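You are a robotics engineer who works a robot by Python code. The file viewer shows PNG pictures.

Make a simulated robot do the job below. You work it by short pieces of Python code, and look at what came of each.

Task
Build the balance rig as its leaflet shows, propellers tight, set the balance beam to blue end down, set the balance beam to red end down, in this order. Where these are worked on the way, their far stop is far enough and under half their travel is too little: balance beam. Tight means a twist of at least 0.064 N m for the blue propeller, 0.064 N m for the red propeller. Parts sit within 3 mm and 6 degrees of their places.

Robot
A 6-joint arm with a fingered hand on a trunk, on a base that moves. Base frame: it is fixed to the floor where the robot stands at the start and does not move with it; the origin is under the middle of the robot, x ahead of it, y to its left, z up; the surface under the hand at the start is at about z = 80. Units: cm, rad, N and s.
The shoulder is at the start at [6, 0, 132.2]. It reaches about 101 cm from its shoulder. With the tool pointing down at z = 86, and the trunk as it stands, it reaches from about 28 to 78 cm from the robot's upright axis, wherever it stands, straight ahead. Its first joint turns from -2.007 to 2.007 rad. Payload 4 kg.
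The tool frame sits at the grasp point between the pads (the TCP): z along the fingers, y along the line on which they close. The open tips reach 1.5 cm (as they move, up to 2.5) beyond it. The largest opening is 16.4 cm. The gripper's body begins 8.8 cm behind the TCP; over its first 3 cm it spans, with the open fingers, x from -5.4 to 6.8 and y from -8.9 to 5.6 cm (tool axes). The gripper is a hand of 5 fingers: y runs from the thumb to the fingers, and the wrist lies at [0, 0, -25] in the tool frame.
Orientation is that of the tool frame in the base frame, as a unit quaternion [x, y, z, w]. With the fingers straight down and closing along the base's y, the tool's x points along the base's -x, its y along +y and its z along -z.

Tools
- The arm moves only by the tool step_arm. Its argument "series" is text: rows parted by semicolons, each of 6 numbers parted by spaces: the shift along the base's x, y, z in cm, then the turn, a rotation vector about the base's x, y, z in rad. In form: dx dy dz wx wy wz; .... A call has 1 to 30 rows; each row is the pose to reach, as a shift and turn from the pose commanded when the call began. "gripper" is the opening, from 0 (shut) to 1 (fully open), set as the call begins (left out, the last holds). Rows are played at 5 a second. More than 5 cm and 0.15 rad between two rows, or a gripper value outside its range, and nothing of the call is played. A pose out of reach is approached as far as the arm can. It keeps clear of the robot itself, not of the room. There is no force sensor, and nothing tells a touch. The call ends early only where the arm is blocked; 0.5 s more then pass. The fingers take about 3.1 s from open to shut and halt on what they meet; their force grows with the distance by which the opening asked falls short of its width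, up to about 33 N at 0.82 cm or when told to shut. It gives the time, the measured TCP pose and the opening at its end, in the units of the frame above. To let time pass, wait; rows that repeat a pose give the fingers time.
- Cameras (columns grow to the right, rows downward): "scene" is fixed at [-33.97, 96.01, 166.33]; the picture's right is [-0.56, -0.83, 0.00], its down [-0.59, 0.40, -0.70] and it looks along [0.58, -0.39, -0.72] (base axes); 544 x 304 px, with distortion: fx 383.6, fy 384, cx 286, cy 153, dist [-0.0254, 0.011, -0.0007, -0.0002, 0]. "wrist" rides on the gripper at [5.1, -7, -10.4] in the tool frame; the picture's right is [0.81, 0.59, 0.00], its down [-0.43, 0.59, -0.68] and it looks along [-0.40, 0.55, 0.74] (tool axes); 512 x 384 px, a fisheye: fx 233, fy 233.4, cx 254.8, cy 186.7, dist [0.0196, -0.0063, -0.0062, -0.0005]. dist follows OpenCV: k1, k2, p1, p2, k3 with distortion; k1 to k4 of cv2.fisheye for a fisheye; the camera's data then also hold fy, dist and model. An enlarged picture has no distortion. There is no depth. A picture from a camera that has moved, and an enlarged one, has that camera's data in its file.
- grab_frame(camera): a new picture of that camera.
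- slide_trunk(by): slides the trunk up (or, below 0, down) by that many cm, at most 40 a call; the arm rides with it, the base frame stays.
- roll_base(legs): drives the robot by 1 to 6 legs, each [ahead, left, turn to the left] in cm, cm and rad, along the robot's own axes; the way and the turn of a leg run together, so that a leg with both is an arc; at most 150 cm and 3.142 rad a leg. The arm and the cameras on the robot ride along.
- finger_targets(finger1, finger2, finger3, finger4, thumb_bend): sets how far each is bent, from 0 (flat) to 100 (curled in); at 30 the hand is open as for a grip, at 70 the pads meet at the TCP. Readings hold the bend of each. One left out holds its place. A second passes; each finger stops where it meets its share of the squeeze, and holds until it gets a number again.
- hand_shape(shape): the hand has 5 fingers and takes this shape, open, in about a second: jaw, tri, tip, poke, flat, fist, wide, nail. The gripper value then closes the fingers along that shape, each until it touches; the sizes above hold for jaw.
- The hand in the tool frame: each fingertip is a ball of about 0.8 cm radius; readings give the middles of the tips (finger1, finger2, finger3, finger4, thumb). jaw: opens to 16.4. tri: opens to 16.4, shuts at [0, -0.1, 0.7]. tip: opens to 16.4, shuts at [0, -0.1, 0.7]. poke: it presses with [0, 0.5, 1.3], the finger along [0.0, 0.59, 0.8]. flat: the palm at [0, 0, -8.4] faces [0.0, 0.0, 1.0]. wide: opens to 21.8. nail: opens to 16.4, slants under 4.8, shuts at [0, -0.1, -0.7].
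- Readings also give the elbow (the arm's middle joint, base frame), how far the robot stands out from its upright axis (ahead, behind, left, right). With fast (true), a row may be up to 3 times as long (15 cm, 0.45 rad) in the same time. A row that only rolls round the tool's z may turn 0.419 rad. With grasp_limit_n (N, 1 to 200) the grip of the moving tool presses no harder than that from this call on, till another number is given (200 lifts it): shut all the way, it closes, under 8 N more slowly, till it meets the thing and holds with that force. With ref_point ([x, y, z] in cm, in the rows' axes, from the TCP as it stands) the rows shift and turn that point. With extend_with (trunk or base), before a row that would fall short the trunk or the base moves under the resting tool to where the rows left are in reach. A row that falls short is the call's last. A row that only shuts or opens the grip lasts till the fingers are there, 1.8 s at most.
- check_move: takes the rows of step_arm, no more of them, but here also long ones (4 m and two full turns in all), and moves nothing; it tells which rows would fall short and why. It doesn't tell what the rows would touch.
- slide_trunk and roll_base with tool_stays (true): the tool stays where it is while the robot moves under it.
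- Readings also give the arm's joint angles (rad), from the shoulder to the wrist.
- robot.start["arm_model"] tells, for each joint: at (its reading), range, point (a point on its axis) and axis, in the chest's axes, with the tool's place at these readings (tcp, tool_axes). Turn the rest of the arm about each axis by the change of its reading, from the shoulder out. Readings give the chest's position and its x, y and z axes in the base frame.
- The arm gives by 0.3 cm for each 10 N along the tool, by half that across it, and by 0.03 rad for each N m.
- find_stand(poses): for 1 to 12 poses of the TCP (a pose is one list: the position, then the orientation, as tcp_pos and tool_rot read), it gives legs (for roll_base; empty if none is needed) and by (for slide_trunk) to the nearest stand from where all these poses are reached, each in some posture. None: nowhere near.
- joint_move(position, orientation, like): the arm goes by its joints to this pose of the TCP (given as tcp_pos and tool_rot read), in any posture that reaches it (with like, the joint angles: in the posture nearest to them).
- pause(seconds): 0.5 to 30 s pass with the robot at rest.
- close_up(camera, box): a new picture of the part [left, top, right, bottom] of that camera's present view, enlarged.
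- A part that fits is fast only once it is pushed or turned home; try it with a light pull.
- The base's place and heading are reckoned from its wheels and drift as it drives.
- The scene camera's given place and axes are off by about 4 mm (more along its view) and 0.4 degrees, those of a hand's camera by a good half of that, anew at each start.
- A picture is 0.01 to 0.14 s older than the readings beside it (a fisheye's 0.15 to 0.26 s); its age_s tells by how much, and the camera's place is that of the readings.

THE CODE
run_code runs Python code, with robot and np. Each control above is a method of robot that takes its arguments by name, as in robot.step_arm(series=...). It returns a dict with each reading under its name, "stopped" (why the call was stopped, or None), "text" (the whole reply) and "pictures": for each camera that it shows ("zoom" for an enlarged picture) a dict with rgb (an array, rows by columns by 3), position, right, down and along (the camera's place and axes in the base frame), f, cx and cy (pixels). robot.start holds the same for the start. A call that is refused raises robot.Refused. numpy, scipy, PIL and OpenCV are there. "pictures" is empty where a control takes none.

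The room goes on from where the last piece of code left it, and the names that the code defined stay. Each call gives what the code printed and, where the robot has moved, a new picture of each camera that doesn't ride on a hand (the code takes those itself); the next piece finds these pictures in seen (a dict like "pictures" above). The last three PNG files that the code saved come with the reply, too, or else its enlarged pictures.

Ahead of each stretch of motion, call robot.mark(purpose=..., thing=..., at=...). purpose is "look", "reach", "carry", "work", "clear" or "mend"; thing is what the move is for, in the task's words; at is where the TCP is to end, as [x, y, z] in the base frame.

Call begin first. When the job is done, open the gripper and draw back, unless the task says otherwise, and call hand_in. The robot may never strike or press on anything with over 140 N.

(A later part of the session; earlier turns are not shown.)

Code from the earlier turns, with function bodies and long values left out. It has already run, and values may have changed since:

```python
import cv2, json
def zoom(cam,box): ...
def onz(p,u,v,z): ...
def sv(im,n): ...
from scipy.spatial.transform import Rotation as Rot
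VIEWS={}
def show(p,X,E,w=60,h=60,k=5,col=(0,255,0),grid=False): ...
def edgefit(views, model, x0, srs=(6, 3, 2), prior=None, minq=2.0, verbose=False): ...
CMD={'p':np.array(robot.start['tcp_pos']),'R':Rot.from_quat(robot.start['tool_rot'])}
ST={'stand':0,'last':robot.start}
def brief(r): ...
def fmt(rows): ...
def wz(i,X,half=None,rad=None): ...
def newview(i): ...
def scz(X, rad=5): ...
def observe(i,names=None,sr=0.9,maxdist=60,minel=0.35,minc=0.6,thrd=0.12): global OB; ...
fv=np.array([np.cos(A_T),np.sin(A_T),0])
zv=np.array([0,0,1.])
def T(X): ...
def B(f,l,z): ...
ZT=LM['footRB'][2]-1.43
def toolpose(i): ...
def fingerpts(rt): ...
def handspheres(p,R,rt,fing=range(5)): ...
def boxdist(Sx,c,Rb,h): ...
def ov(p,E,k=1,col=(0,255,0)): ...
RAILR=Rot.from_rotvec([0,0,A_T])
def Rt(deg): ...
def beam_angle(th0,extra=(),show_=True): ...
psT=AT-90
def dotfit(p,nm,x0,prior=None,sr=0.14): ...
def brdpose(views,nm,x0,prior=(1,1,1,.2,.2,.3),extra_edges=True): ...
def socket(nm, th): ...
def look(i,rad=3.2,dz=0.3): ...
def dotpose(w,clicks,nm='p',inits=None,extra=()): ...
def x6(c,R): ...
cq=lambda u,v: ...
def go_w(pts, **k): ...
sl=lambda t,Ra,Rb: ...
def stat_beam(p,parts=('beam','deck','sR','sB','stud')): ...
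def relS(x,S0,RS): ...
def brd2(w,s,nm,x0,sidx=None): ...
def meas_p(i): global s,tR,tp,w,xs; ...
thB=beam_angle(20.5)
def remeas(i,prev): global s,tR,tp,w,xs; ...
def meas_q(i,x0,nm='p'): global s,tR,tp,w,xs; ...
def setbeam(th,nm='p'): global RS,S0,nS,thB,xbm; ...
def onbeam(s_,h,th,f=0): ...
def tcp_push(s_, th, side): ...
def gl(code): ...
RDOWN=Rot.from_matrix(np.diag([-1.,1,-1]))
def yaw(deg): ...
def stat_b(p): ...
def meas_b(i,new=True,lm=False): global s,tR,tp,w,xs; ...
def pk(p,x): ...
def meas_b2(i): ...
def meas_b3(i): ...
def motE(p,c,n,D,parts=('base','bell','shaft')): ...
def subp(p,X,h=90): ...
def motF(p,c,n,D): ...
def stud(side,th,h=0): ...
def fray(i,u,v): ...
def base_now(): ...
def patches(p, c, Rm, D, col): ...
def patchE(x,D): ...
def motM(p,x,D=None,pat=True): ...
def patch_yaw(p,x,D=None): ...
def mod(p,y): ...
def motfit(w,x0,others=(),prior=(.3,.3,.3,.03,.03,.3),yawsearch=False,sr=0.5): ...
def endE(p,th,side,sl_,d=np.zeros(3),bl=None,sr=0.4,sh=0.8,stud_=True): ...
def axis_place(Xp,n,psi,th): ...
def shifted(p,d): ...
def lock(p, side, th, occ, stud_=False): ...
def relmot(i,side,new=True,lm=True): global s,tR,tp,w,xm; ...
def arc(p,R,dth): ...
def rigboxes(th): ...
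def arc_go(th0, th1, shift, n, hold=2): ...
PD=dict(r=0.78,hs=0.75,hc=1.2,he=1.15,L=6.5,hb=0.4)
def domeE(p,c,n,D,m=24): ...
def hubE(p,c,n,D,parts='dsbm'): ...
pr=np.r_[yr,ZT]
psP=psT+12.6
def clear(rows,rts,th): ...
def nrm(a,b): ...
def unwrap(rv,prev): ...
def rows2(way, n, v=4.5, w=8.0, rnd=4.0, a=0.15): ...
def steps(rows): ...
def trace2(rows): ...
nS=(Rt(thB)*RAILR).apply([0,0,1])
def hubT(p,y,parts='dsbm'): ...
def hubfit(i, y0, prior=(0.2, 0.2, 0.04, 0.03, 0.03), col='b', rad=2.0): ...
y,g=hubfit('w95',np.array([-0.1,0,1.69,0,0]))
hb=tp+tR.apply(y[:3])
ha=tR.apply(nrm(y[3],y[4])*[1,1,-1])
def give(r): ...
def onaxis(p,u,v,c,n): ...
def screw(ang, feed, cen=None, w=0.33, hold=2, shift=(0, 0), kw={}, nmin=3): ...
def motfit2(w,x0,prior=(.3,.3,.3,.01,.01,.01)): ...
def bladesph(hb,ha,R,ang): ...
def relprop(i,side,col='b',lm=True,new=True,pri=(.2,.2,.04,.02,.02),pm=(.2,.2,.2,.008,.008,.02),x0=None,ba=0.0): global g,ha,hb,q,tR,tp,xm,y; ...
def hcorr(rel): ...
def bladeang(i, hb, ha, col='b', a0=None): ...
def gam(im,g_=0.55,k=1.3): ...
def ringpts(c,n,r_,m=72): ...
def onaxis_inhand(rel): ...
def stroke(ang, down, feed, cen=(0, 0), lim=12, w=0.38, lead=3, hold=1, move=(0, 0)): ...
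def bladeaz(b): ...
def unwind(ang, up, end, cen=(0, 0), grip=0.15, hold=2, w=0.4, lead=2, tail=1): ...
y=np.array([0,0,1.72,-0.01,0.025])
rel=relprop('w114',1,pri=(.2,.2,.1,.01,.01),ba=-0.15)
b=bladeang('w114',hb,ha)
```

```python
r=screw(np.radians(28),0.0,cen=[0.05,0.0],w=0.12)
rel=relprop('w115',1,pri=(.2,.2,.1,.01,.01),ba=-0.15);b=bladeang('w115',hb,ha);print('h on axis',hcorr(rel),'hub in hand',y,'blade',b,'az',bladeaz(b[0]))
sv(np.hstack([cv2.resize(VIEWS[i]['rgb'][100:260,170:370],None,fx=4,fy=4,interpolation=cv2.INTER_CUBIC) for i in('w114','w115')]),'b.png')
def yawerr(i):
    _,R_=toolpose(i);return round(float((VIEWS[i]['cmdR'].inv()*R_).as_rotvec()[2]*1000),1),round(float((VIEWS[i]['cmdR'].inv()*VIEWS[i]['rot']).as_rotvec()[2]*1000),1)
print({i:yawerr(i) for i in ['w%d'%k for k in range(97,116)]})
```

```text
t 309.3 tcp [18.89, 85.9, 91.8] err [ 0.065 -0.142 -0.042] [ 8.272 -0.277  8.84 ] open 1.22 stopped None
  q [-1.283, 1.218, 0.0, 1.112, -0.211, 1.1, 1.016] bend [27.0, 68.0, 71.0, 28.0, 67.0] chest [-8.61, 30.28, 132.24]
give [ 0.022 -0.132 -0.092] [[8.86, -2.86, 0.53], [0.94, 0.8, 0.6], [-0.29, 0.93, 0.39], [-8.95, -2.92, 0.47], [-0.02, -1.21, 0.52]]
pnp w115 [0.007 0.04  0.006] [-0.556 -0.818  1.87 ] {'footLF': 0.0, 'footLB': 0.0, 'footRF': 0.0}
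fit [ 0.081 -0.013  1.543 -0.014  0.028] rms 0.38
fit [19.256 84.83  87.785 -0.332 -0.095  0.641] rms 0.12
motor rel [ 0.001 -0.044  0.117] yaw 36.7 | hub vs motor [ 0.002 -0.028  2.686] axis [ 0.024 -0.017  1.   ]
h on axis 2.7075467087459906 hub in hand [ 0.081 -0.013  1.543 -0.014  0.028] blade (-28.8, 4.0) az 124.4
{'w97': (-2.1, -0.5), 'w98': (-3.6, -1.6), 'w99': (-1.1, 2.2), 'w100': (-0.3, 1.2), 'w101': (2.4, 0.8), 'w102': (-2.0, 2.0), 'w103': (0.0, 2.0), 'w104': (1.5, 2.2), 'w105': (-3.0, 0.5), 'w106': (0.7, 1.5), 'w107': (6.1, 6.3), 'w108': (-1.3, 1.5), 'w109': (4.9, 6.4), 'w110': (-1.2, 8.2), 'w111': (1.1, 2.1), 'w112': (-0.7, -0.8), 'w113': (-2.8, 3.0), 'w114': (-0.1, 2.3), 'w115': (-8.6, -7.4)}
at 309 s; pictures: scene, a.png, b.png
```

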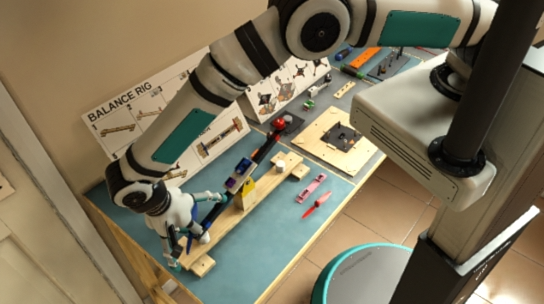

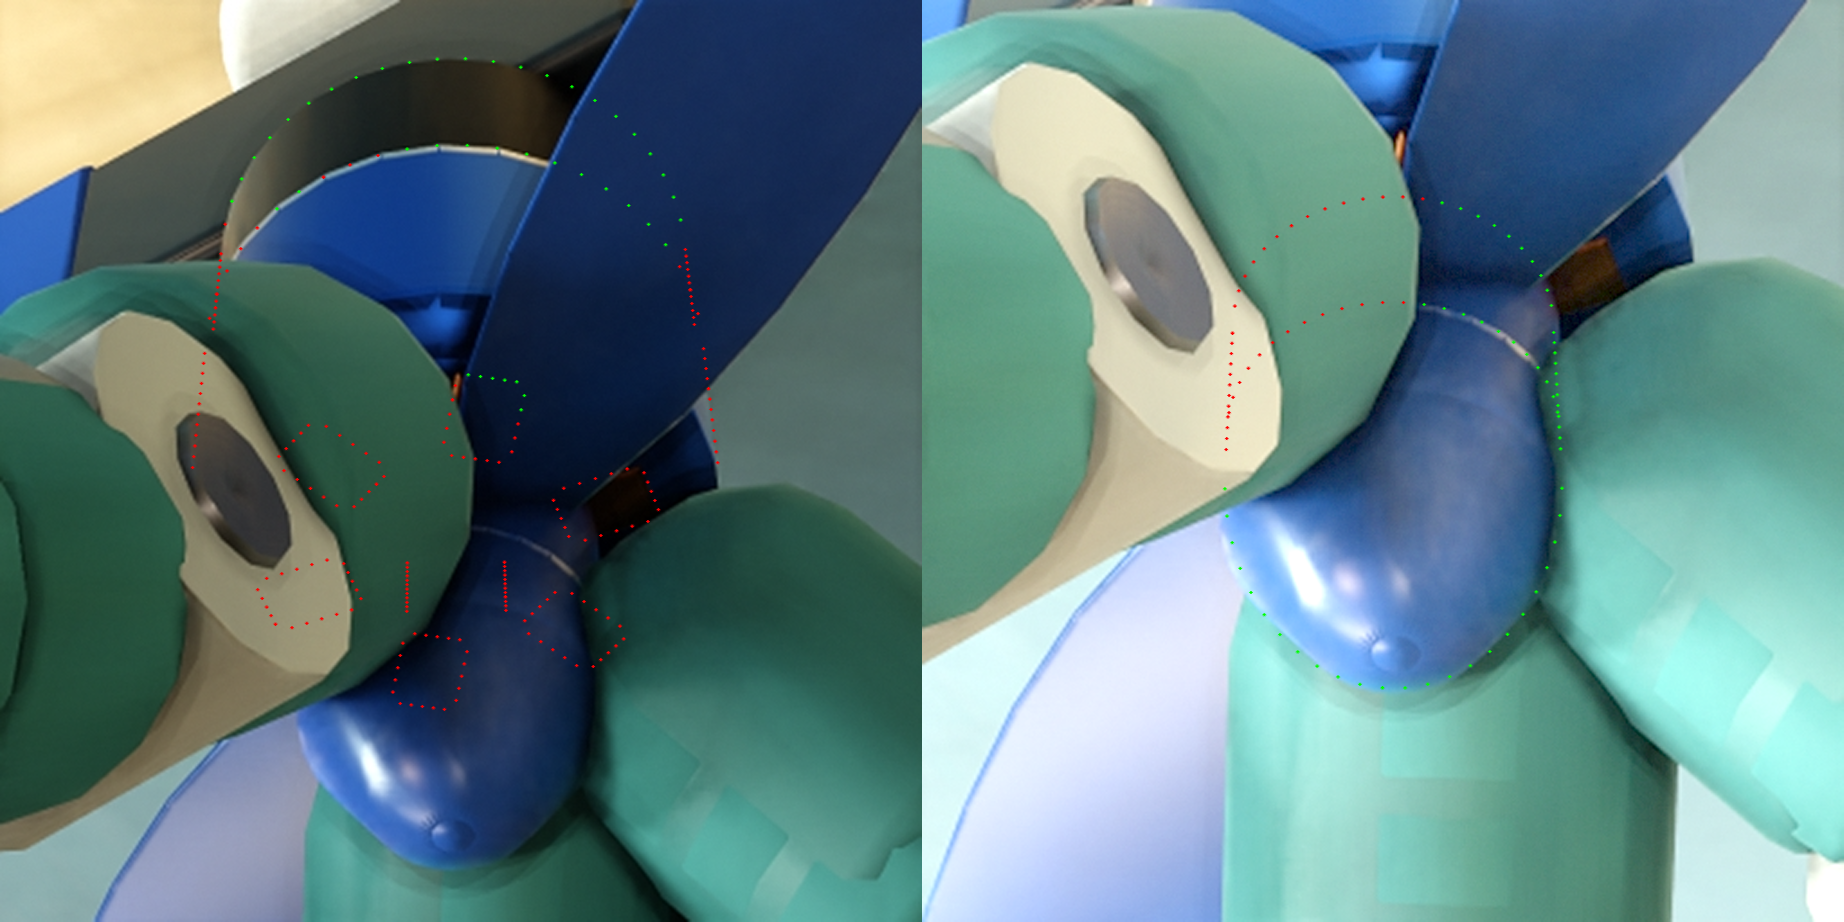

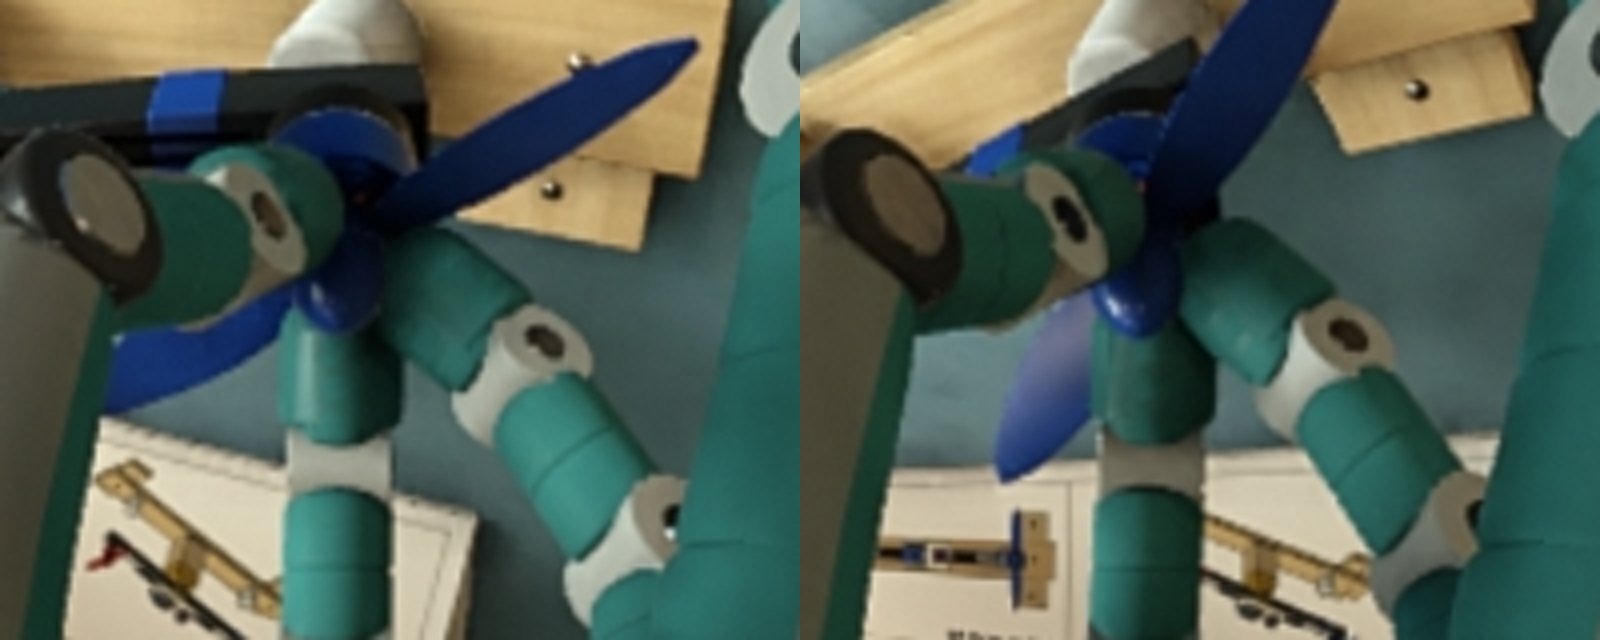

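```python
m=robot.grab_frame(camera='scene')['pictures']['scene']
sv(cv2.resize(m['rgb'],None,fx=3,fy=3,interpolation=cv2.INTER_CUBIC),'a.png')
w=robot.grab_frame(camera='wrist')['pictures']['wrist']
sv(cv2.resize(w['rgb'],None,fx=2,fy=2,interpolation=cv2.INTER_CUBIC),'b.png')
s=scz(pr+[0,0,0.5],7.5)
sv(cv2.resize(s['rgb'],None,fx=2.5,fy=2.5,interpolation=cv2.INTER_CUBIC),'c.png')
```

```text
at 309 s; pictures: a.png, b.png, c.png
```

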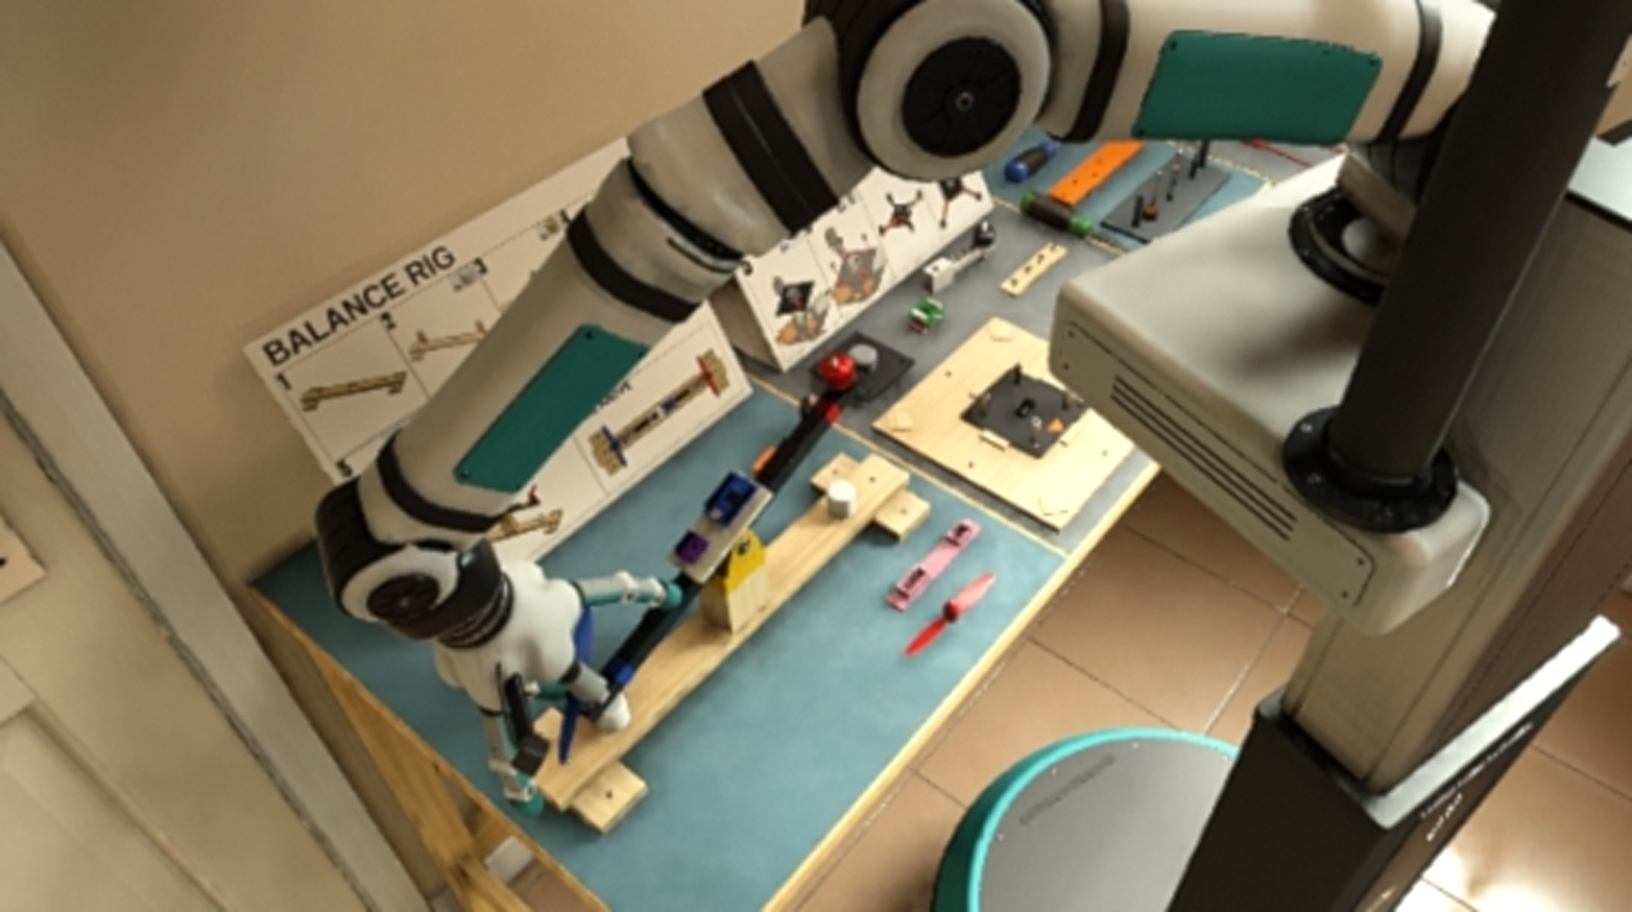

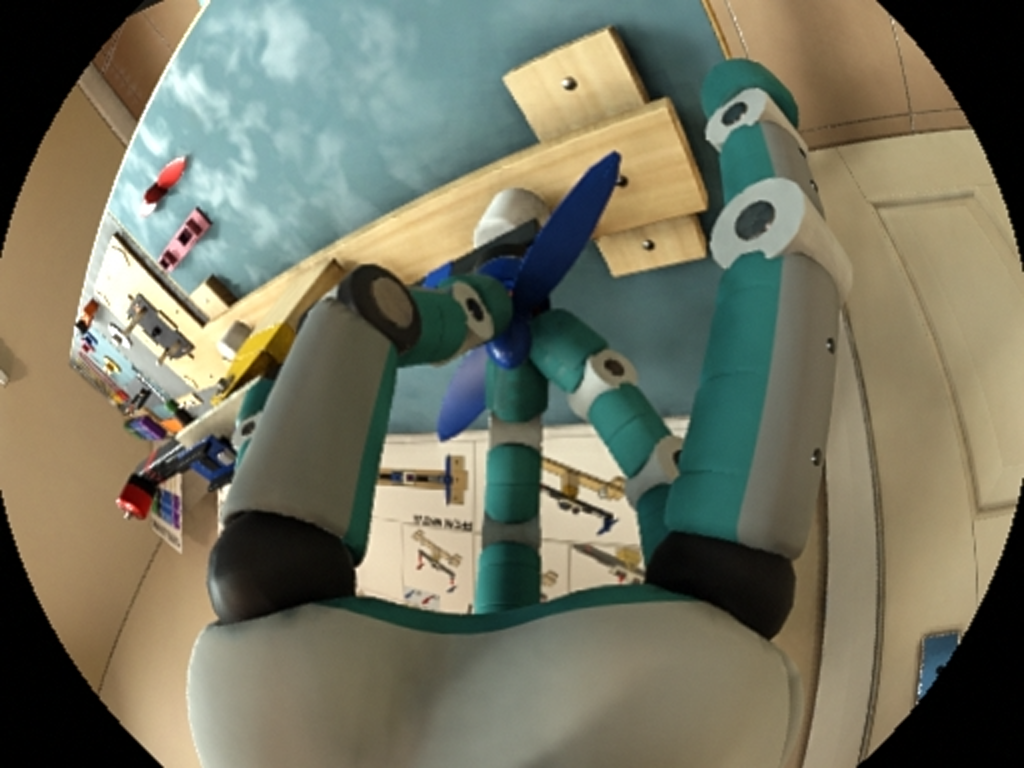

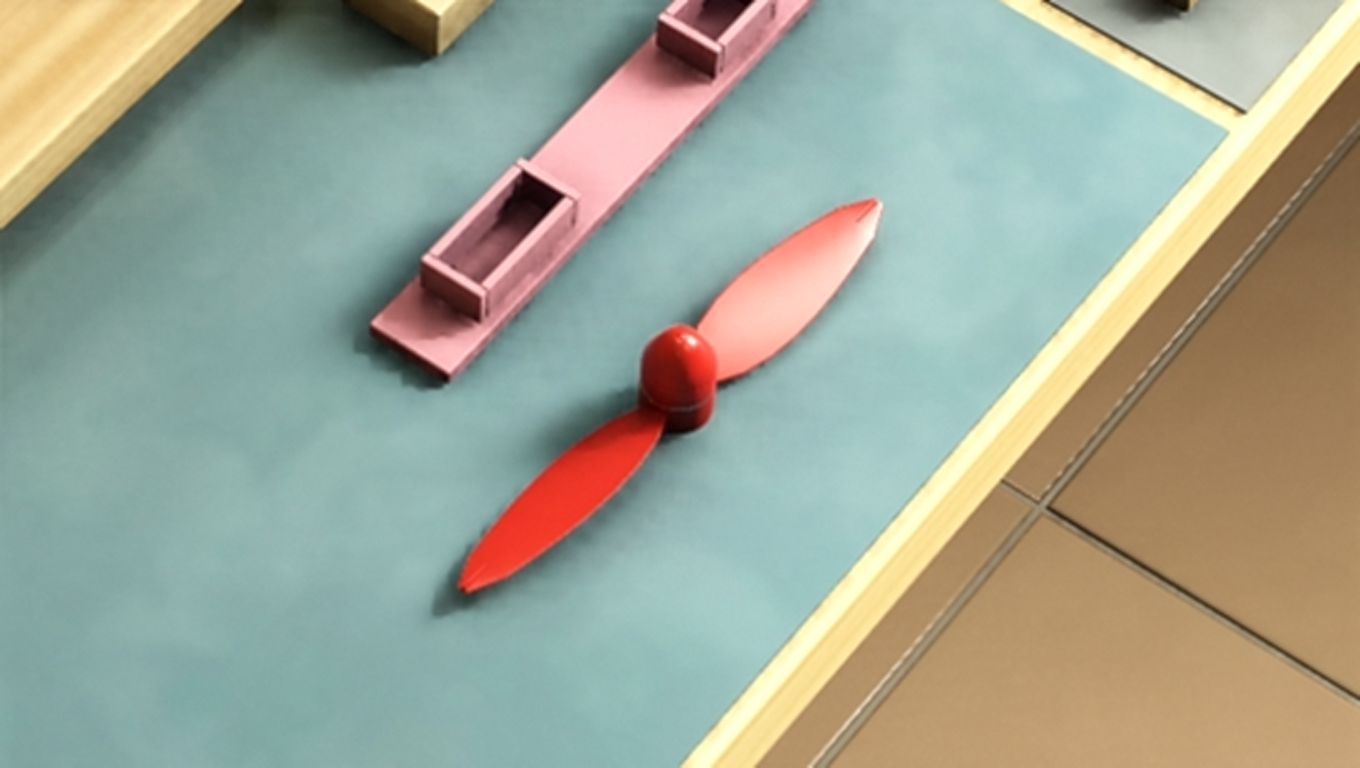

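```python
z=zoom('wrist',[178,250,250,315]);sv(cv2.resize(z['rgb'][::-1,::-1],None,fx=2,fy=2,interpolation=cv2.INTER_CUBIC),'a.png')
s=scz(pr+[0,0,0.5],7.5)
t1=onz(s,(463+.5)/2.5-.5,(590+.5)/2.5-.5,ZT+0.43);t2=onz(s,(879+.5)/2.5-.5,(202+.5)/2.5-.5,ZT+0.43)
print(T(t1),T(t2),T((t1+t2)/2),T(pr));d=T(t1)-T(t2);azR=np.degrees(np.arctan2(d[1],d[0]));print('az',azR)
print('tool x az at psT',T(yaw(psT).apply([1,0,0])),'at psP',T(yaw(psP).apply([1,0,0])))
s2=scz(pr+[0,0,1],2);yy=edgefit([s2],lambda p,y:hubE(p,np.r_[y,ZT],zv,PD,'dsbm'),pr[:2],srs=(2,1,1),verbose=True);print(T(np.r_[yy,ZT]))
sv(show(s2,pr+[0,0,1],hubE(s2,np.r_[yy,ZT],zv,PD,'dsbm'),w=50,h=50,k=8),'b.png')
Rn=CMD['R'];v=(Rot.from_rotvec(np.radians(thB)*fv)*Rn*RDOWN.inv()).as_rotvec();psNow=np.degrees(v[2]);print(v,psNow)
```

```text
[28.539 52.984 80.456] [27.643 40.274 80.456] [28.091 46.629 80.456] [28.106 46.631 80.026]
az 85.96926853339913
tool x az at psT [0. 1. 0.] at psP [-0.218  0.976  0.   ]
fit [13.476 52.763] rms 0.58
[28.088 46.654 80.026]
[-0.    -0.    -1.189] -68.14986392282066
at 309 s; pictures: a.png, b.png
```

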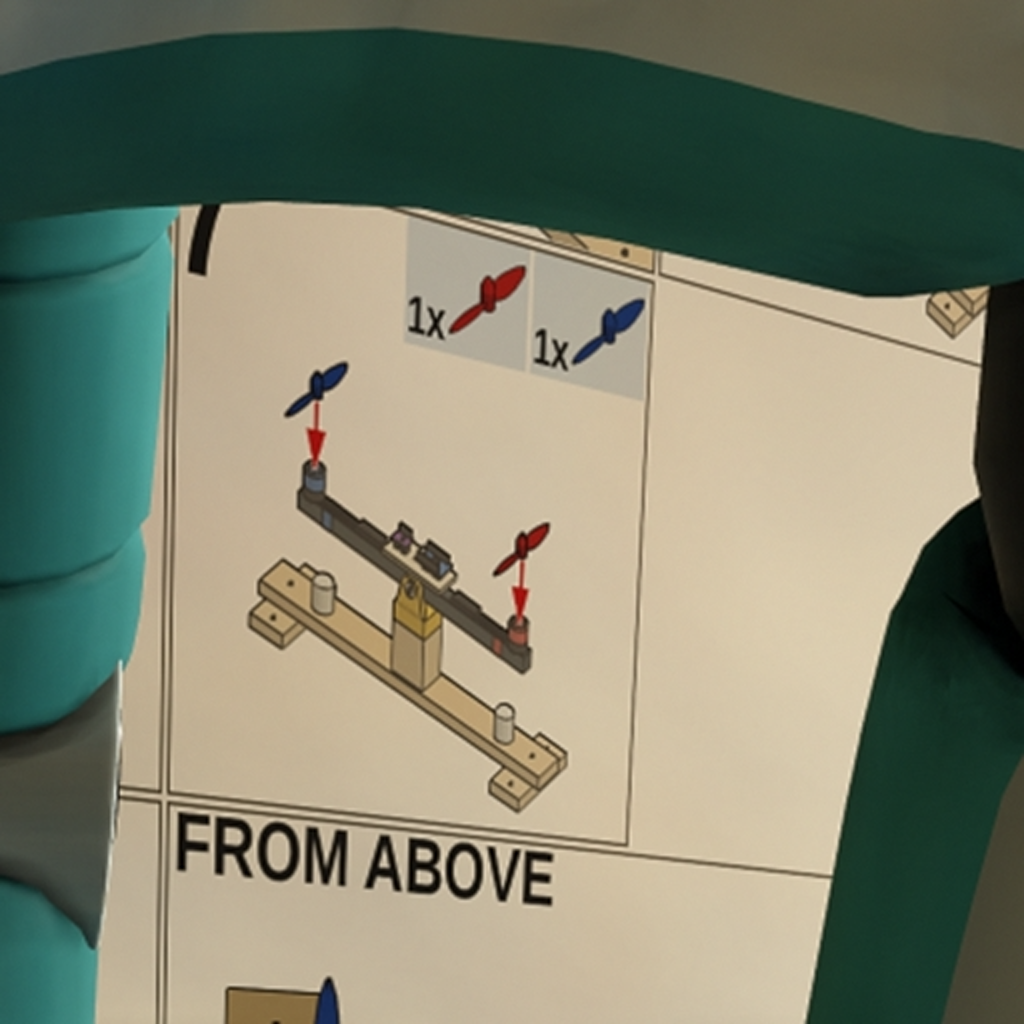

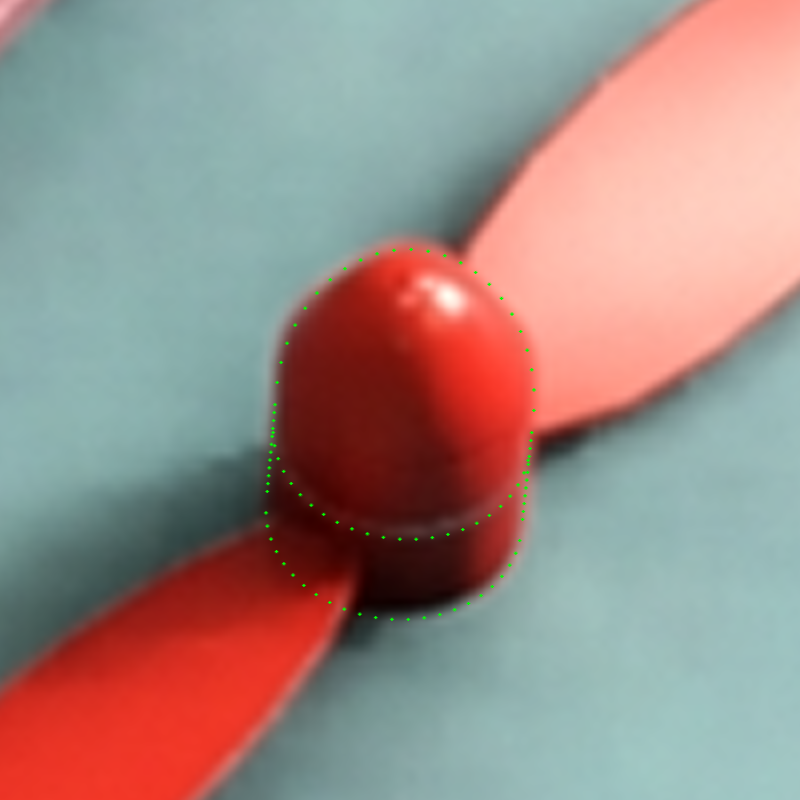

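```python
pr=np.r_[yy,ZT]*0.5+pr*0.5
rt=2.03
def push2(s_,th,rt=2.03,dh=0):  # fingers 2 and 3 (hand upright at psT) astride s_, the uphill one resting on the beam
    return onbeam(s_,1.68+dh+rt*0.574*abs(np.sin(np.radians(th))),th)-rt*0.819*fv+0.62*zv
print([T(push2(-12,t)).round(2) for t in(19.9,10,0,-10,-19.9)])
ST['off']=np.array([0,0,0.])
way=[(CMD['p'],psNow,thB),(CMD['p']+nS*3.5,psNow,thB),(B(42,69,101),psT+3,10),(B(41.3,58,104),psT,2),(push2(-12,thB,dh=3.2),psT,0),(push2(-12,thB,dh=1.0),psT,0)]
rows,pE,RE=rows2(way,16,v=4,w=6,rnd=2.5,a=0.25)
print(steps(rows));trace2(rows);print(clear(rows,[rt]*30,thB))
for t in(19.9,10,0,-10,-19.9):
    rw=np.r_[push2(-12,t)-CMD['p'],(yaw(psT)*CMD['R'].inv()).as_rotvec()]
    Sx=np.vstack([handspheres(CMD['p']+rw[:3],yaw(psT),rt,(1,2,4)),handspheres(CMD['p']+rw[:3],yaw(psT),11.5,(0,3))])
    print(t,[round(float(boxdist(Sx,*b)),1) for b in rigboxes(t)])
allr=[rows[5],rows[9],rows[-1]]+[np.r_[p-CMD['p'],(yaw(psT+dl)*CMD['R'].inv()).as_rotvec()] for p,dl in [(push2(-12,0),0),(push2(-12,-19.9),0),(B(38,47.5,92),0),(B(35,47,90.5),1),(B(32,46.7,88.5),2),(B(29,46.6,86),2),(pr+[0,0,3.5],2),(pr+[0,0,1.68],2)]]
trace2(np.array(allr))
```

```text
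[array([41.19, 49.05, 99.19]), array([41.19, 48.13, 97.09]), array([41.19, 47.62, 94.83]), array([41.19, 47.48, 92.92]), array([41.19, 47.63, 91.02])]
(np.float64(3.01), np.float64(0.048), np.float64(0.048))
1 [42.8 77.1 92.2] [-1.28  1.24  1.07 -0.21  1.13  1.02] 0.0
2 [42.8 77.5 93.3] [-1.29  1.23  1.07 -0.2   1.15  1.02] 0.0
3 [42.7 77.5 94.8] [-1.28  1.19  1.1  -0.2   1.15  1.01] 0.0
4 [42.6 76.1 96.5] [-1.27  1.1   1.23 -0.19  1.08  1.01] 0.0
5 [42.4 73.5 98.1] [-1.24  0.98  1.4  -0.18  0.98  0.99] 0.0
6 [42.2 71.  99.7] [-1.2   0.88  1.55 -0.17  0.9   0.97] 0.0
7 [ 42.   68.4 101.1] [-1.17  0.78  1.68 -0.15  0.82  0.93] 0.0
8 [ 41.8  65.5 101.9] [-1.12  0.7   1.8  -0.13  0.74  0.9 ] 0.0
9 [ 41.6  62.6 102.7] [-1.08  0.63  1.9  -0.11  0.68  0.85] 0.0
10 [ 41.4  59.7 103.5] [-1.02  0.56  2.   -0.07  0.62  0.78] 0.0
11 [ 41.3  56.8 103.6] [-0.96  0.51  2.08 -0.05  0.57  0.71] 0.0
12 [ 41.2  53.9 103.1] [-0.91  0.49  2.14 -0.03  0.52  0.64] 0.0
13 [ 41.2  51.4 102.3] [-0.85  0.49  2.19 -0.01  0.47  0.57] 0.0
14 [ 41.2  50.  101.5] [-0.82  0.5   2.21 -0.    0.43  0.53] 0.0
15 [ 41.2  49.5 100.5] [-0.81  0.52  2.22 -0.    0.41  0.52] 0.0
16 [ 41.2  49.4 100.1] [-0.81  0.53  2.22 -0.    0.4   0.52] 0.0
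every row is in reach
fingertips at the last pose, as now bent (base frame): [[19.9, 66.8, 99.6], [25.7, 60.3, 99.5], [26.2, 59.2, 99.7], [25.0, 49.8, 99.6], [24.1, 58.8, 99.6]]
[-0.4, 0.7, 2.2, 3.3, 3.7, 3.9, 4.0, 4.7, 4.5, 3.5, 2.7, 2.5, 1.9, 0.2, -0.5, -0.7]
19.9 [7.8, -0.4, 3.9, 4.5, 5.5, 9.6, 4.6, 3.3, -0.8]
10 [5.9, -0.4, 2.7, 3.8, 4.6, 7.6, 4.0, 2.8, -0.6]
0 [4.0, -0.3, 2.3, 3.7, 4.3, 5.6, 3.8, 2.6, -0.2]
-10 [2.8, -0.4, 2.1, 3.4, 4.2, 4.0, 3.6, 2.3, 0.3]
-19.9 [2.2, -0.4, 1.8, 3.0, 4.0, 2.8, 3.4, 1.9, 0.7]
1 [42.2 71.  99.7] [-1.2   0.88  1.55 -0.17  0.9   0.97] 0.0
2 [ 41.4  59.7 103.5] [-1.02  0.56  2.   -0.07  0.62  0.78] 0.0
3 [ 41.2  49.4 100.1] [-0.81  0.53  2.22 -0.    0.4   0.52] 0.0
4 [41.2 47.6 94.8] [-0.77  0.67  2.2  -0.    0.28  0.48] 0.0
5 [41.2 47.6 91. ] [-0.77  0.78  2.16 -0.    0.21  0.48] 0.0
6 [38.  47.5 92. ] [-0.8   0.72  2.26 -0.    0.17  0.52] 0.0
7 [35.  47.  90.5] [-0.83  0.75  2.32 -0.01  0.08  0.53] 0.0
8 [32.  46.7 88.5] [-0.88  0.8   2.36  0.03 -0.02  0.52] 0.0
9 [29.  46.6 86. ] [-0.93  0.89  2.38  0.   -0.12  0.6 ] 0.0
10 [28.1 46.6 83.5] [-0.95  0.97  2.35  0.   -0.18  0.62] 0.0
11 [28.1 46.6 81.7] [-0.95  1.03  2.31  0.   -0.2   0.62] 0.0
every row is in reach
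fingertips at the last pose, as now bent (base frame): [[7.9, 60.3, 81.2], [13.9, 54.0, 81.1], [14.4, 52.8, 81.3], [13.6, 43.4, 81.1], [12.4, 52.4, 81.2]]
at 309 s; pictures: scene
```

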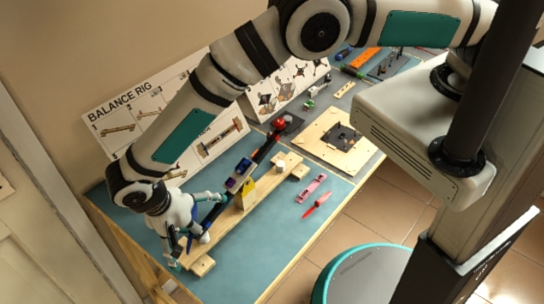

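```python
print(fingerpts(2.03).round(2))
s=scz(onbeam(-11,1,thB),7)
sv(ov(s,[np.array([onbeam(-a,0.88,thB,f=f_) for f_ in(-.85,.85)]) for a in(6,8,10,12,14)],3),'a.png')
def motdist(Sx,side,th):
    L=(Rt(th)*RAILR).inv().apply(Sx[:,:3]-stud(side,th));rr=np.hypot(L[:,0],L[:,1])
    return (np.minimum(np.hypot(np.maximum(rr-1.4,0),np.maximum(L[:,2]-2.7,0)),np.hypot(np.maximum(rr-.25,0),np.maximum(L[:,2]-3.4,0)))-Sx[:,3]).min()
for s_ in(-12,-11.5,-11,-10.5):
    print(s_,[round(float(motdist(handspheres(push2(s_,t),yaw(psT),rt,(1,2,4)),-1,t)),2) for t in(19.9,10,0,-10,-19.9)])
```

```text
[[ 2.33  0.7   1.06]
 [ 2.59  0.38  1.08]
 [ 2.85  0.06  1.1 ]
 [ 3.11 -0.26  1.11]
 [ 3.37 -0.58  1.13]
 [ 3.63 -0.9   1.15]
 [ 3.63 -0.9   1.15]
 [ 3.98 -1.54  1.18]
 [ 4.33 -2.18  1.21]
 [ 4.68 -2.82  1.24]
 [ 5.03 -3.46  1.27]
 [ 5.37 -4.1   1.3 ]
 [ 5.37 -4.1   1.3 ]
 [ 5.22 -5.04  1.26]
 [ 5.06 -5.98  1.22]
 [ 4.91 -6.92  1.18]
 [ 4.75 -7.86  1.14]
 [ 4.6  -8.8   1.1 ]]
-12 [-0.24, 0.04, 0.34, 0.66, 0.95]
-11.5 [0.09, 0.45, 0.77, 1.13, 1.44]
-11 [0.46, 0.83, 1.21, 1.6, 1.93]
-10.5 [0.82, 1.24, 1.67, 2.08, 2.42]
at 309 s; pictures: a.png
```

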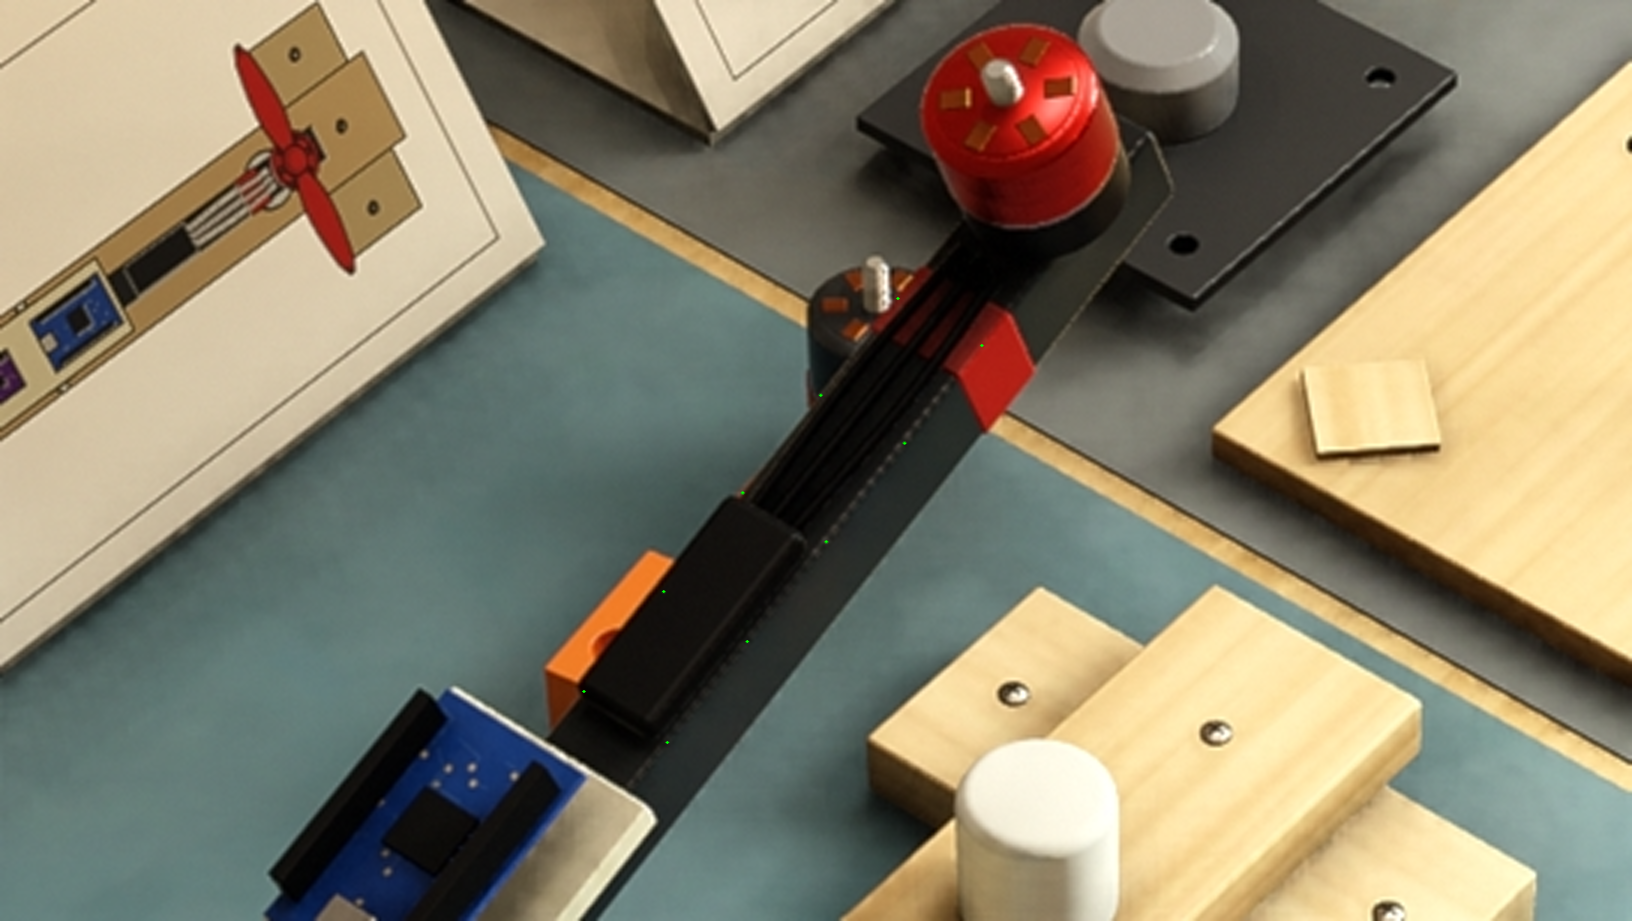

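```python
way=[(CMD['p'],psNow,thB),(CMD['p']+nS*3.8,psNow,thB),(B(42,69,101),psT+3,10),(B(41.3,58.5,103.5),psT,2),(push2(-10.8,thB,dh=3.4),psT,0),(push2(-10.8,thB,dh=1.0),psT,0)]
rows,pE,RE=rows2(way,17,v=4,w=6,rnd=2.5,a=0.25)
print(steps(rows),clear(rows,[rt]*30,thB))
rows=np.vstack([np.zeros((2,6)),rows,rows[-1:]])
c=robot.check_move(series=fmt(rows));assert c['text'].startswith('every row'),c['text']
robot.mark(purpose='reach',thing='balance beam',at=[float(a) for a in push2(-10.8,thB)])
r=robot.step_arm(series=fmt(rows),gripper=0.15);CMD['p']=pE;CMD['R']=RE;brief(r);print(r['fingertips'])
ST['wv']='w116';newview('w116');observe('w116');tp,tR=toolpose('w116');print('off',T(tp)-T(CMD['p']))
th=beam_angle(thB,show_=False)
s=scz(stud(1,thB,3),8);sv(cv2.resize(s['rgb'],None,fx=2.5,fy=2.5,interpolation=cv2.INTER_CUBIC),'a.png')
sv(cv2.resize(VIEWS['w116']['rgb'],None,fx=2,fy=2,interpolation=cv2.INTER_CUBIC),'b.png')
```

```text
(np.float64(2.75), np.float64(0.045), np.float64(0.045)) [-0.4, 0.5, 1.9, 3.2, 3.8, 3.8, 4.0, 4.0, 4.7, 4.3, 3.3, 2.5, 2.5, 2.4, 1.0, 0.4, 0.2]
t 314.2 tcp [24.92, 60.22, 99.71] err [ 0.009 -0.006 -0.007] [ 0.411 -2.797 -2.474] open 2.57 stopped None
  q [-0.836, 0.536, 0.0, 2.206, -0.007, 0.394, 0.552] bend [0.0, 64.0, 64.0, 0.0, 63.0] chest [-8.49, 30.14, 132.21]
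[[11.36, -3.66, -1.12], [1.18, 1.62, 0.51], [-1.2, 1.59, 0.56], [-11.18, -3.57, -1.01], [-0.05, -2.0, 0.6]]
pnp w116 [0.011 0.126 0.32 ] [-0.784 -1.53   0.534] {'oh1': 0.01, 'oh2': 0.01, 'bp1': 0.01, 'railL': 0.02, 'jsF': 0.01, 'footRF': 0.01, 'jsR': 0.02}
off [-0.003  0.294  0.161]
beam angle 23.009724502560204
at 314 s; pictures: scene, a.png, b.png
```

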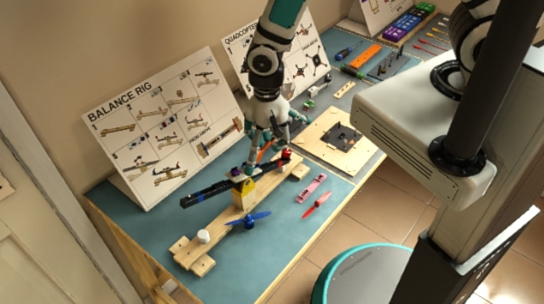

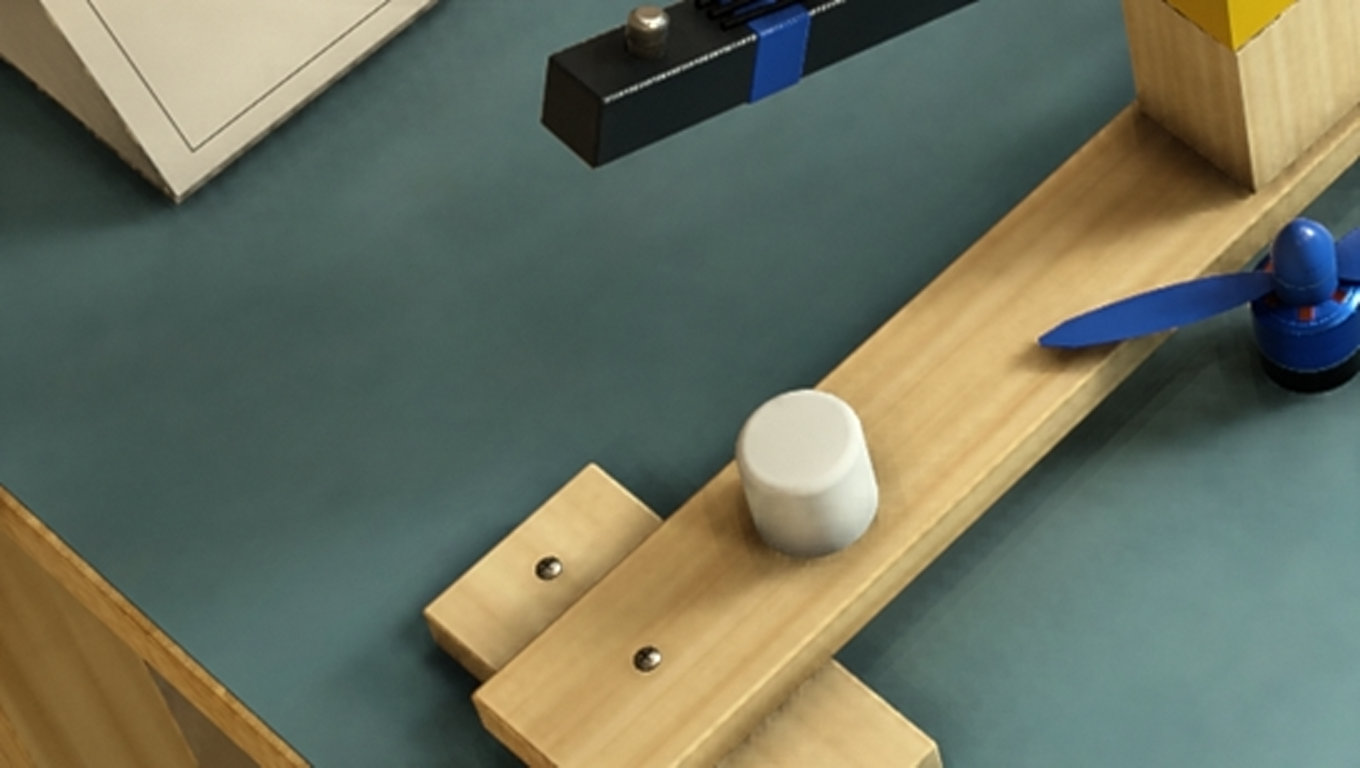

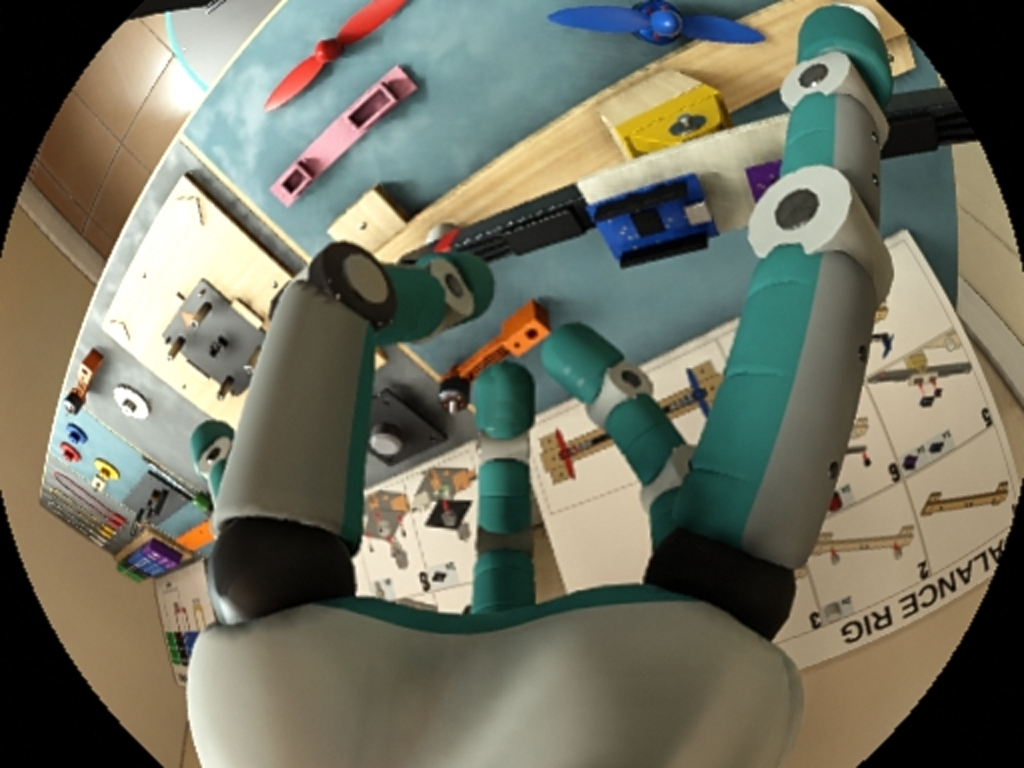

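```python
s=scz(B(40,62,86),13);sv(cv2.resize(s['rgb'],None,fx=3,fy=3,interpolation=cv2.INTER_CUBIC),'a.png')
u=onz(scz(stud(1,thB,3),8),1310/2.5,365/2.5,ZT);print(T(u))
s=scz(u+[0,0,2.5],5);sv(cv2.resize(s['rgb'],None,fx=2.5,fy=2.5,interpolation=cv2.INTER_CUBIC),'b.png')
w=wz('w116',u+[0,0,2.5],rad=7);sv(cv2.resize(w['rgb'],None,fx=2,fy=2,interpolation=cv2.INTER_CUBIC),'c.png')
th=beam_angle(-19.9,show_=False)
```

```text
[38.004 63.658 80.026]
beam angle -21.054084744036818
at 314 s; pictures: a.png, b.png, c.png
```

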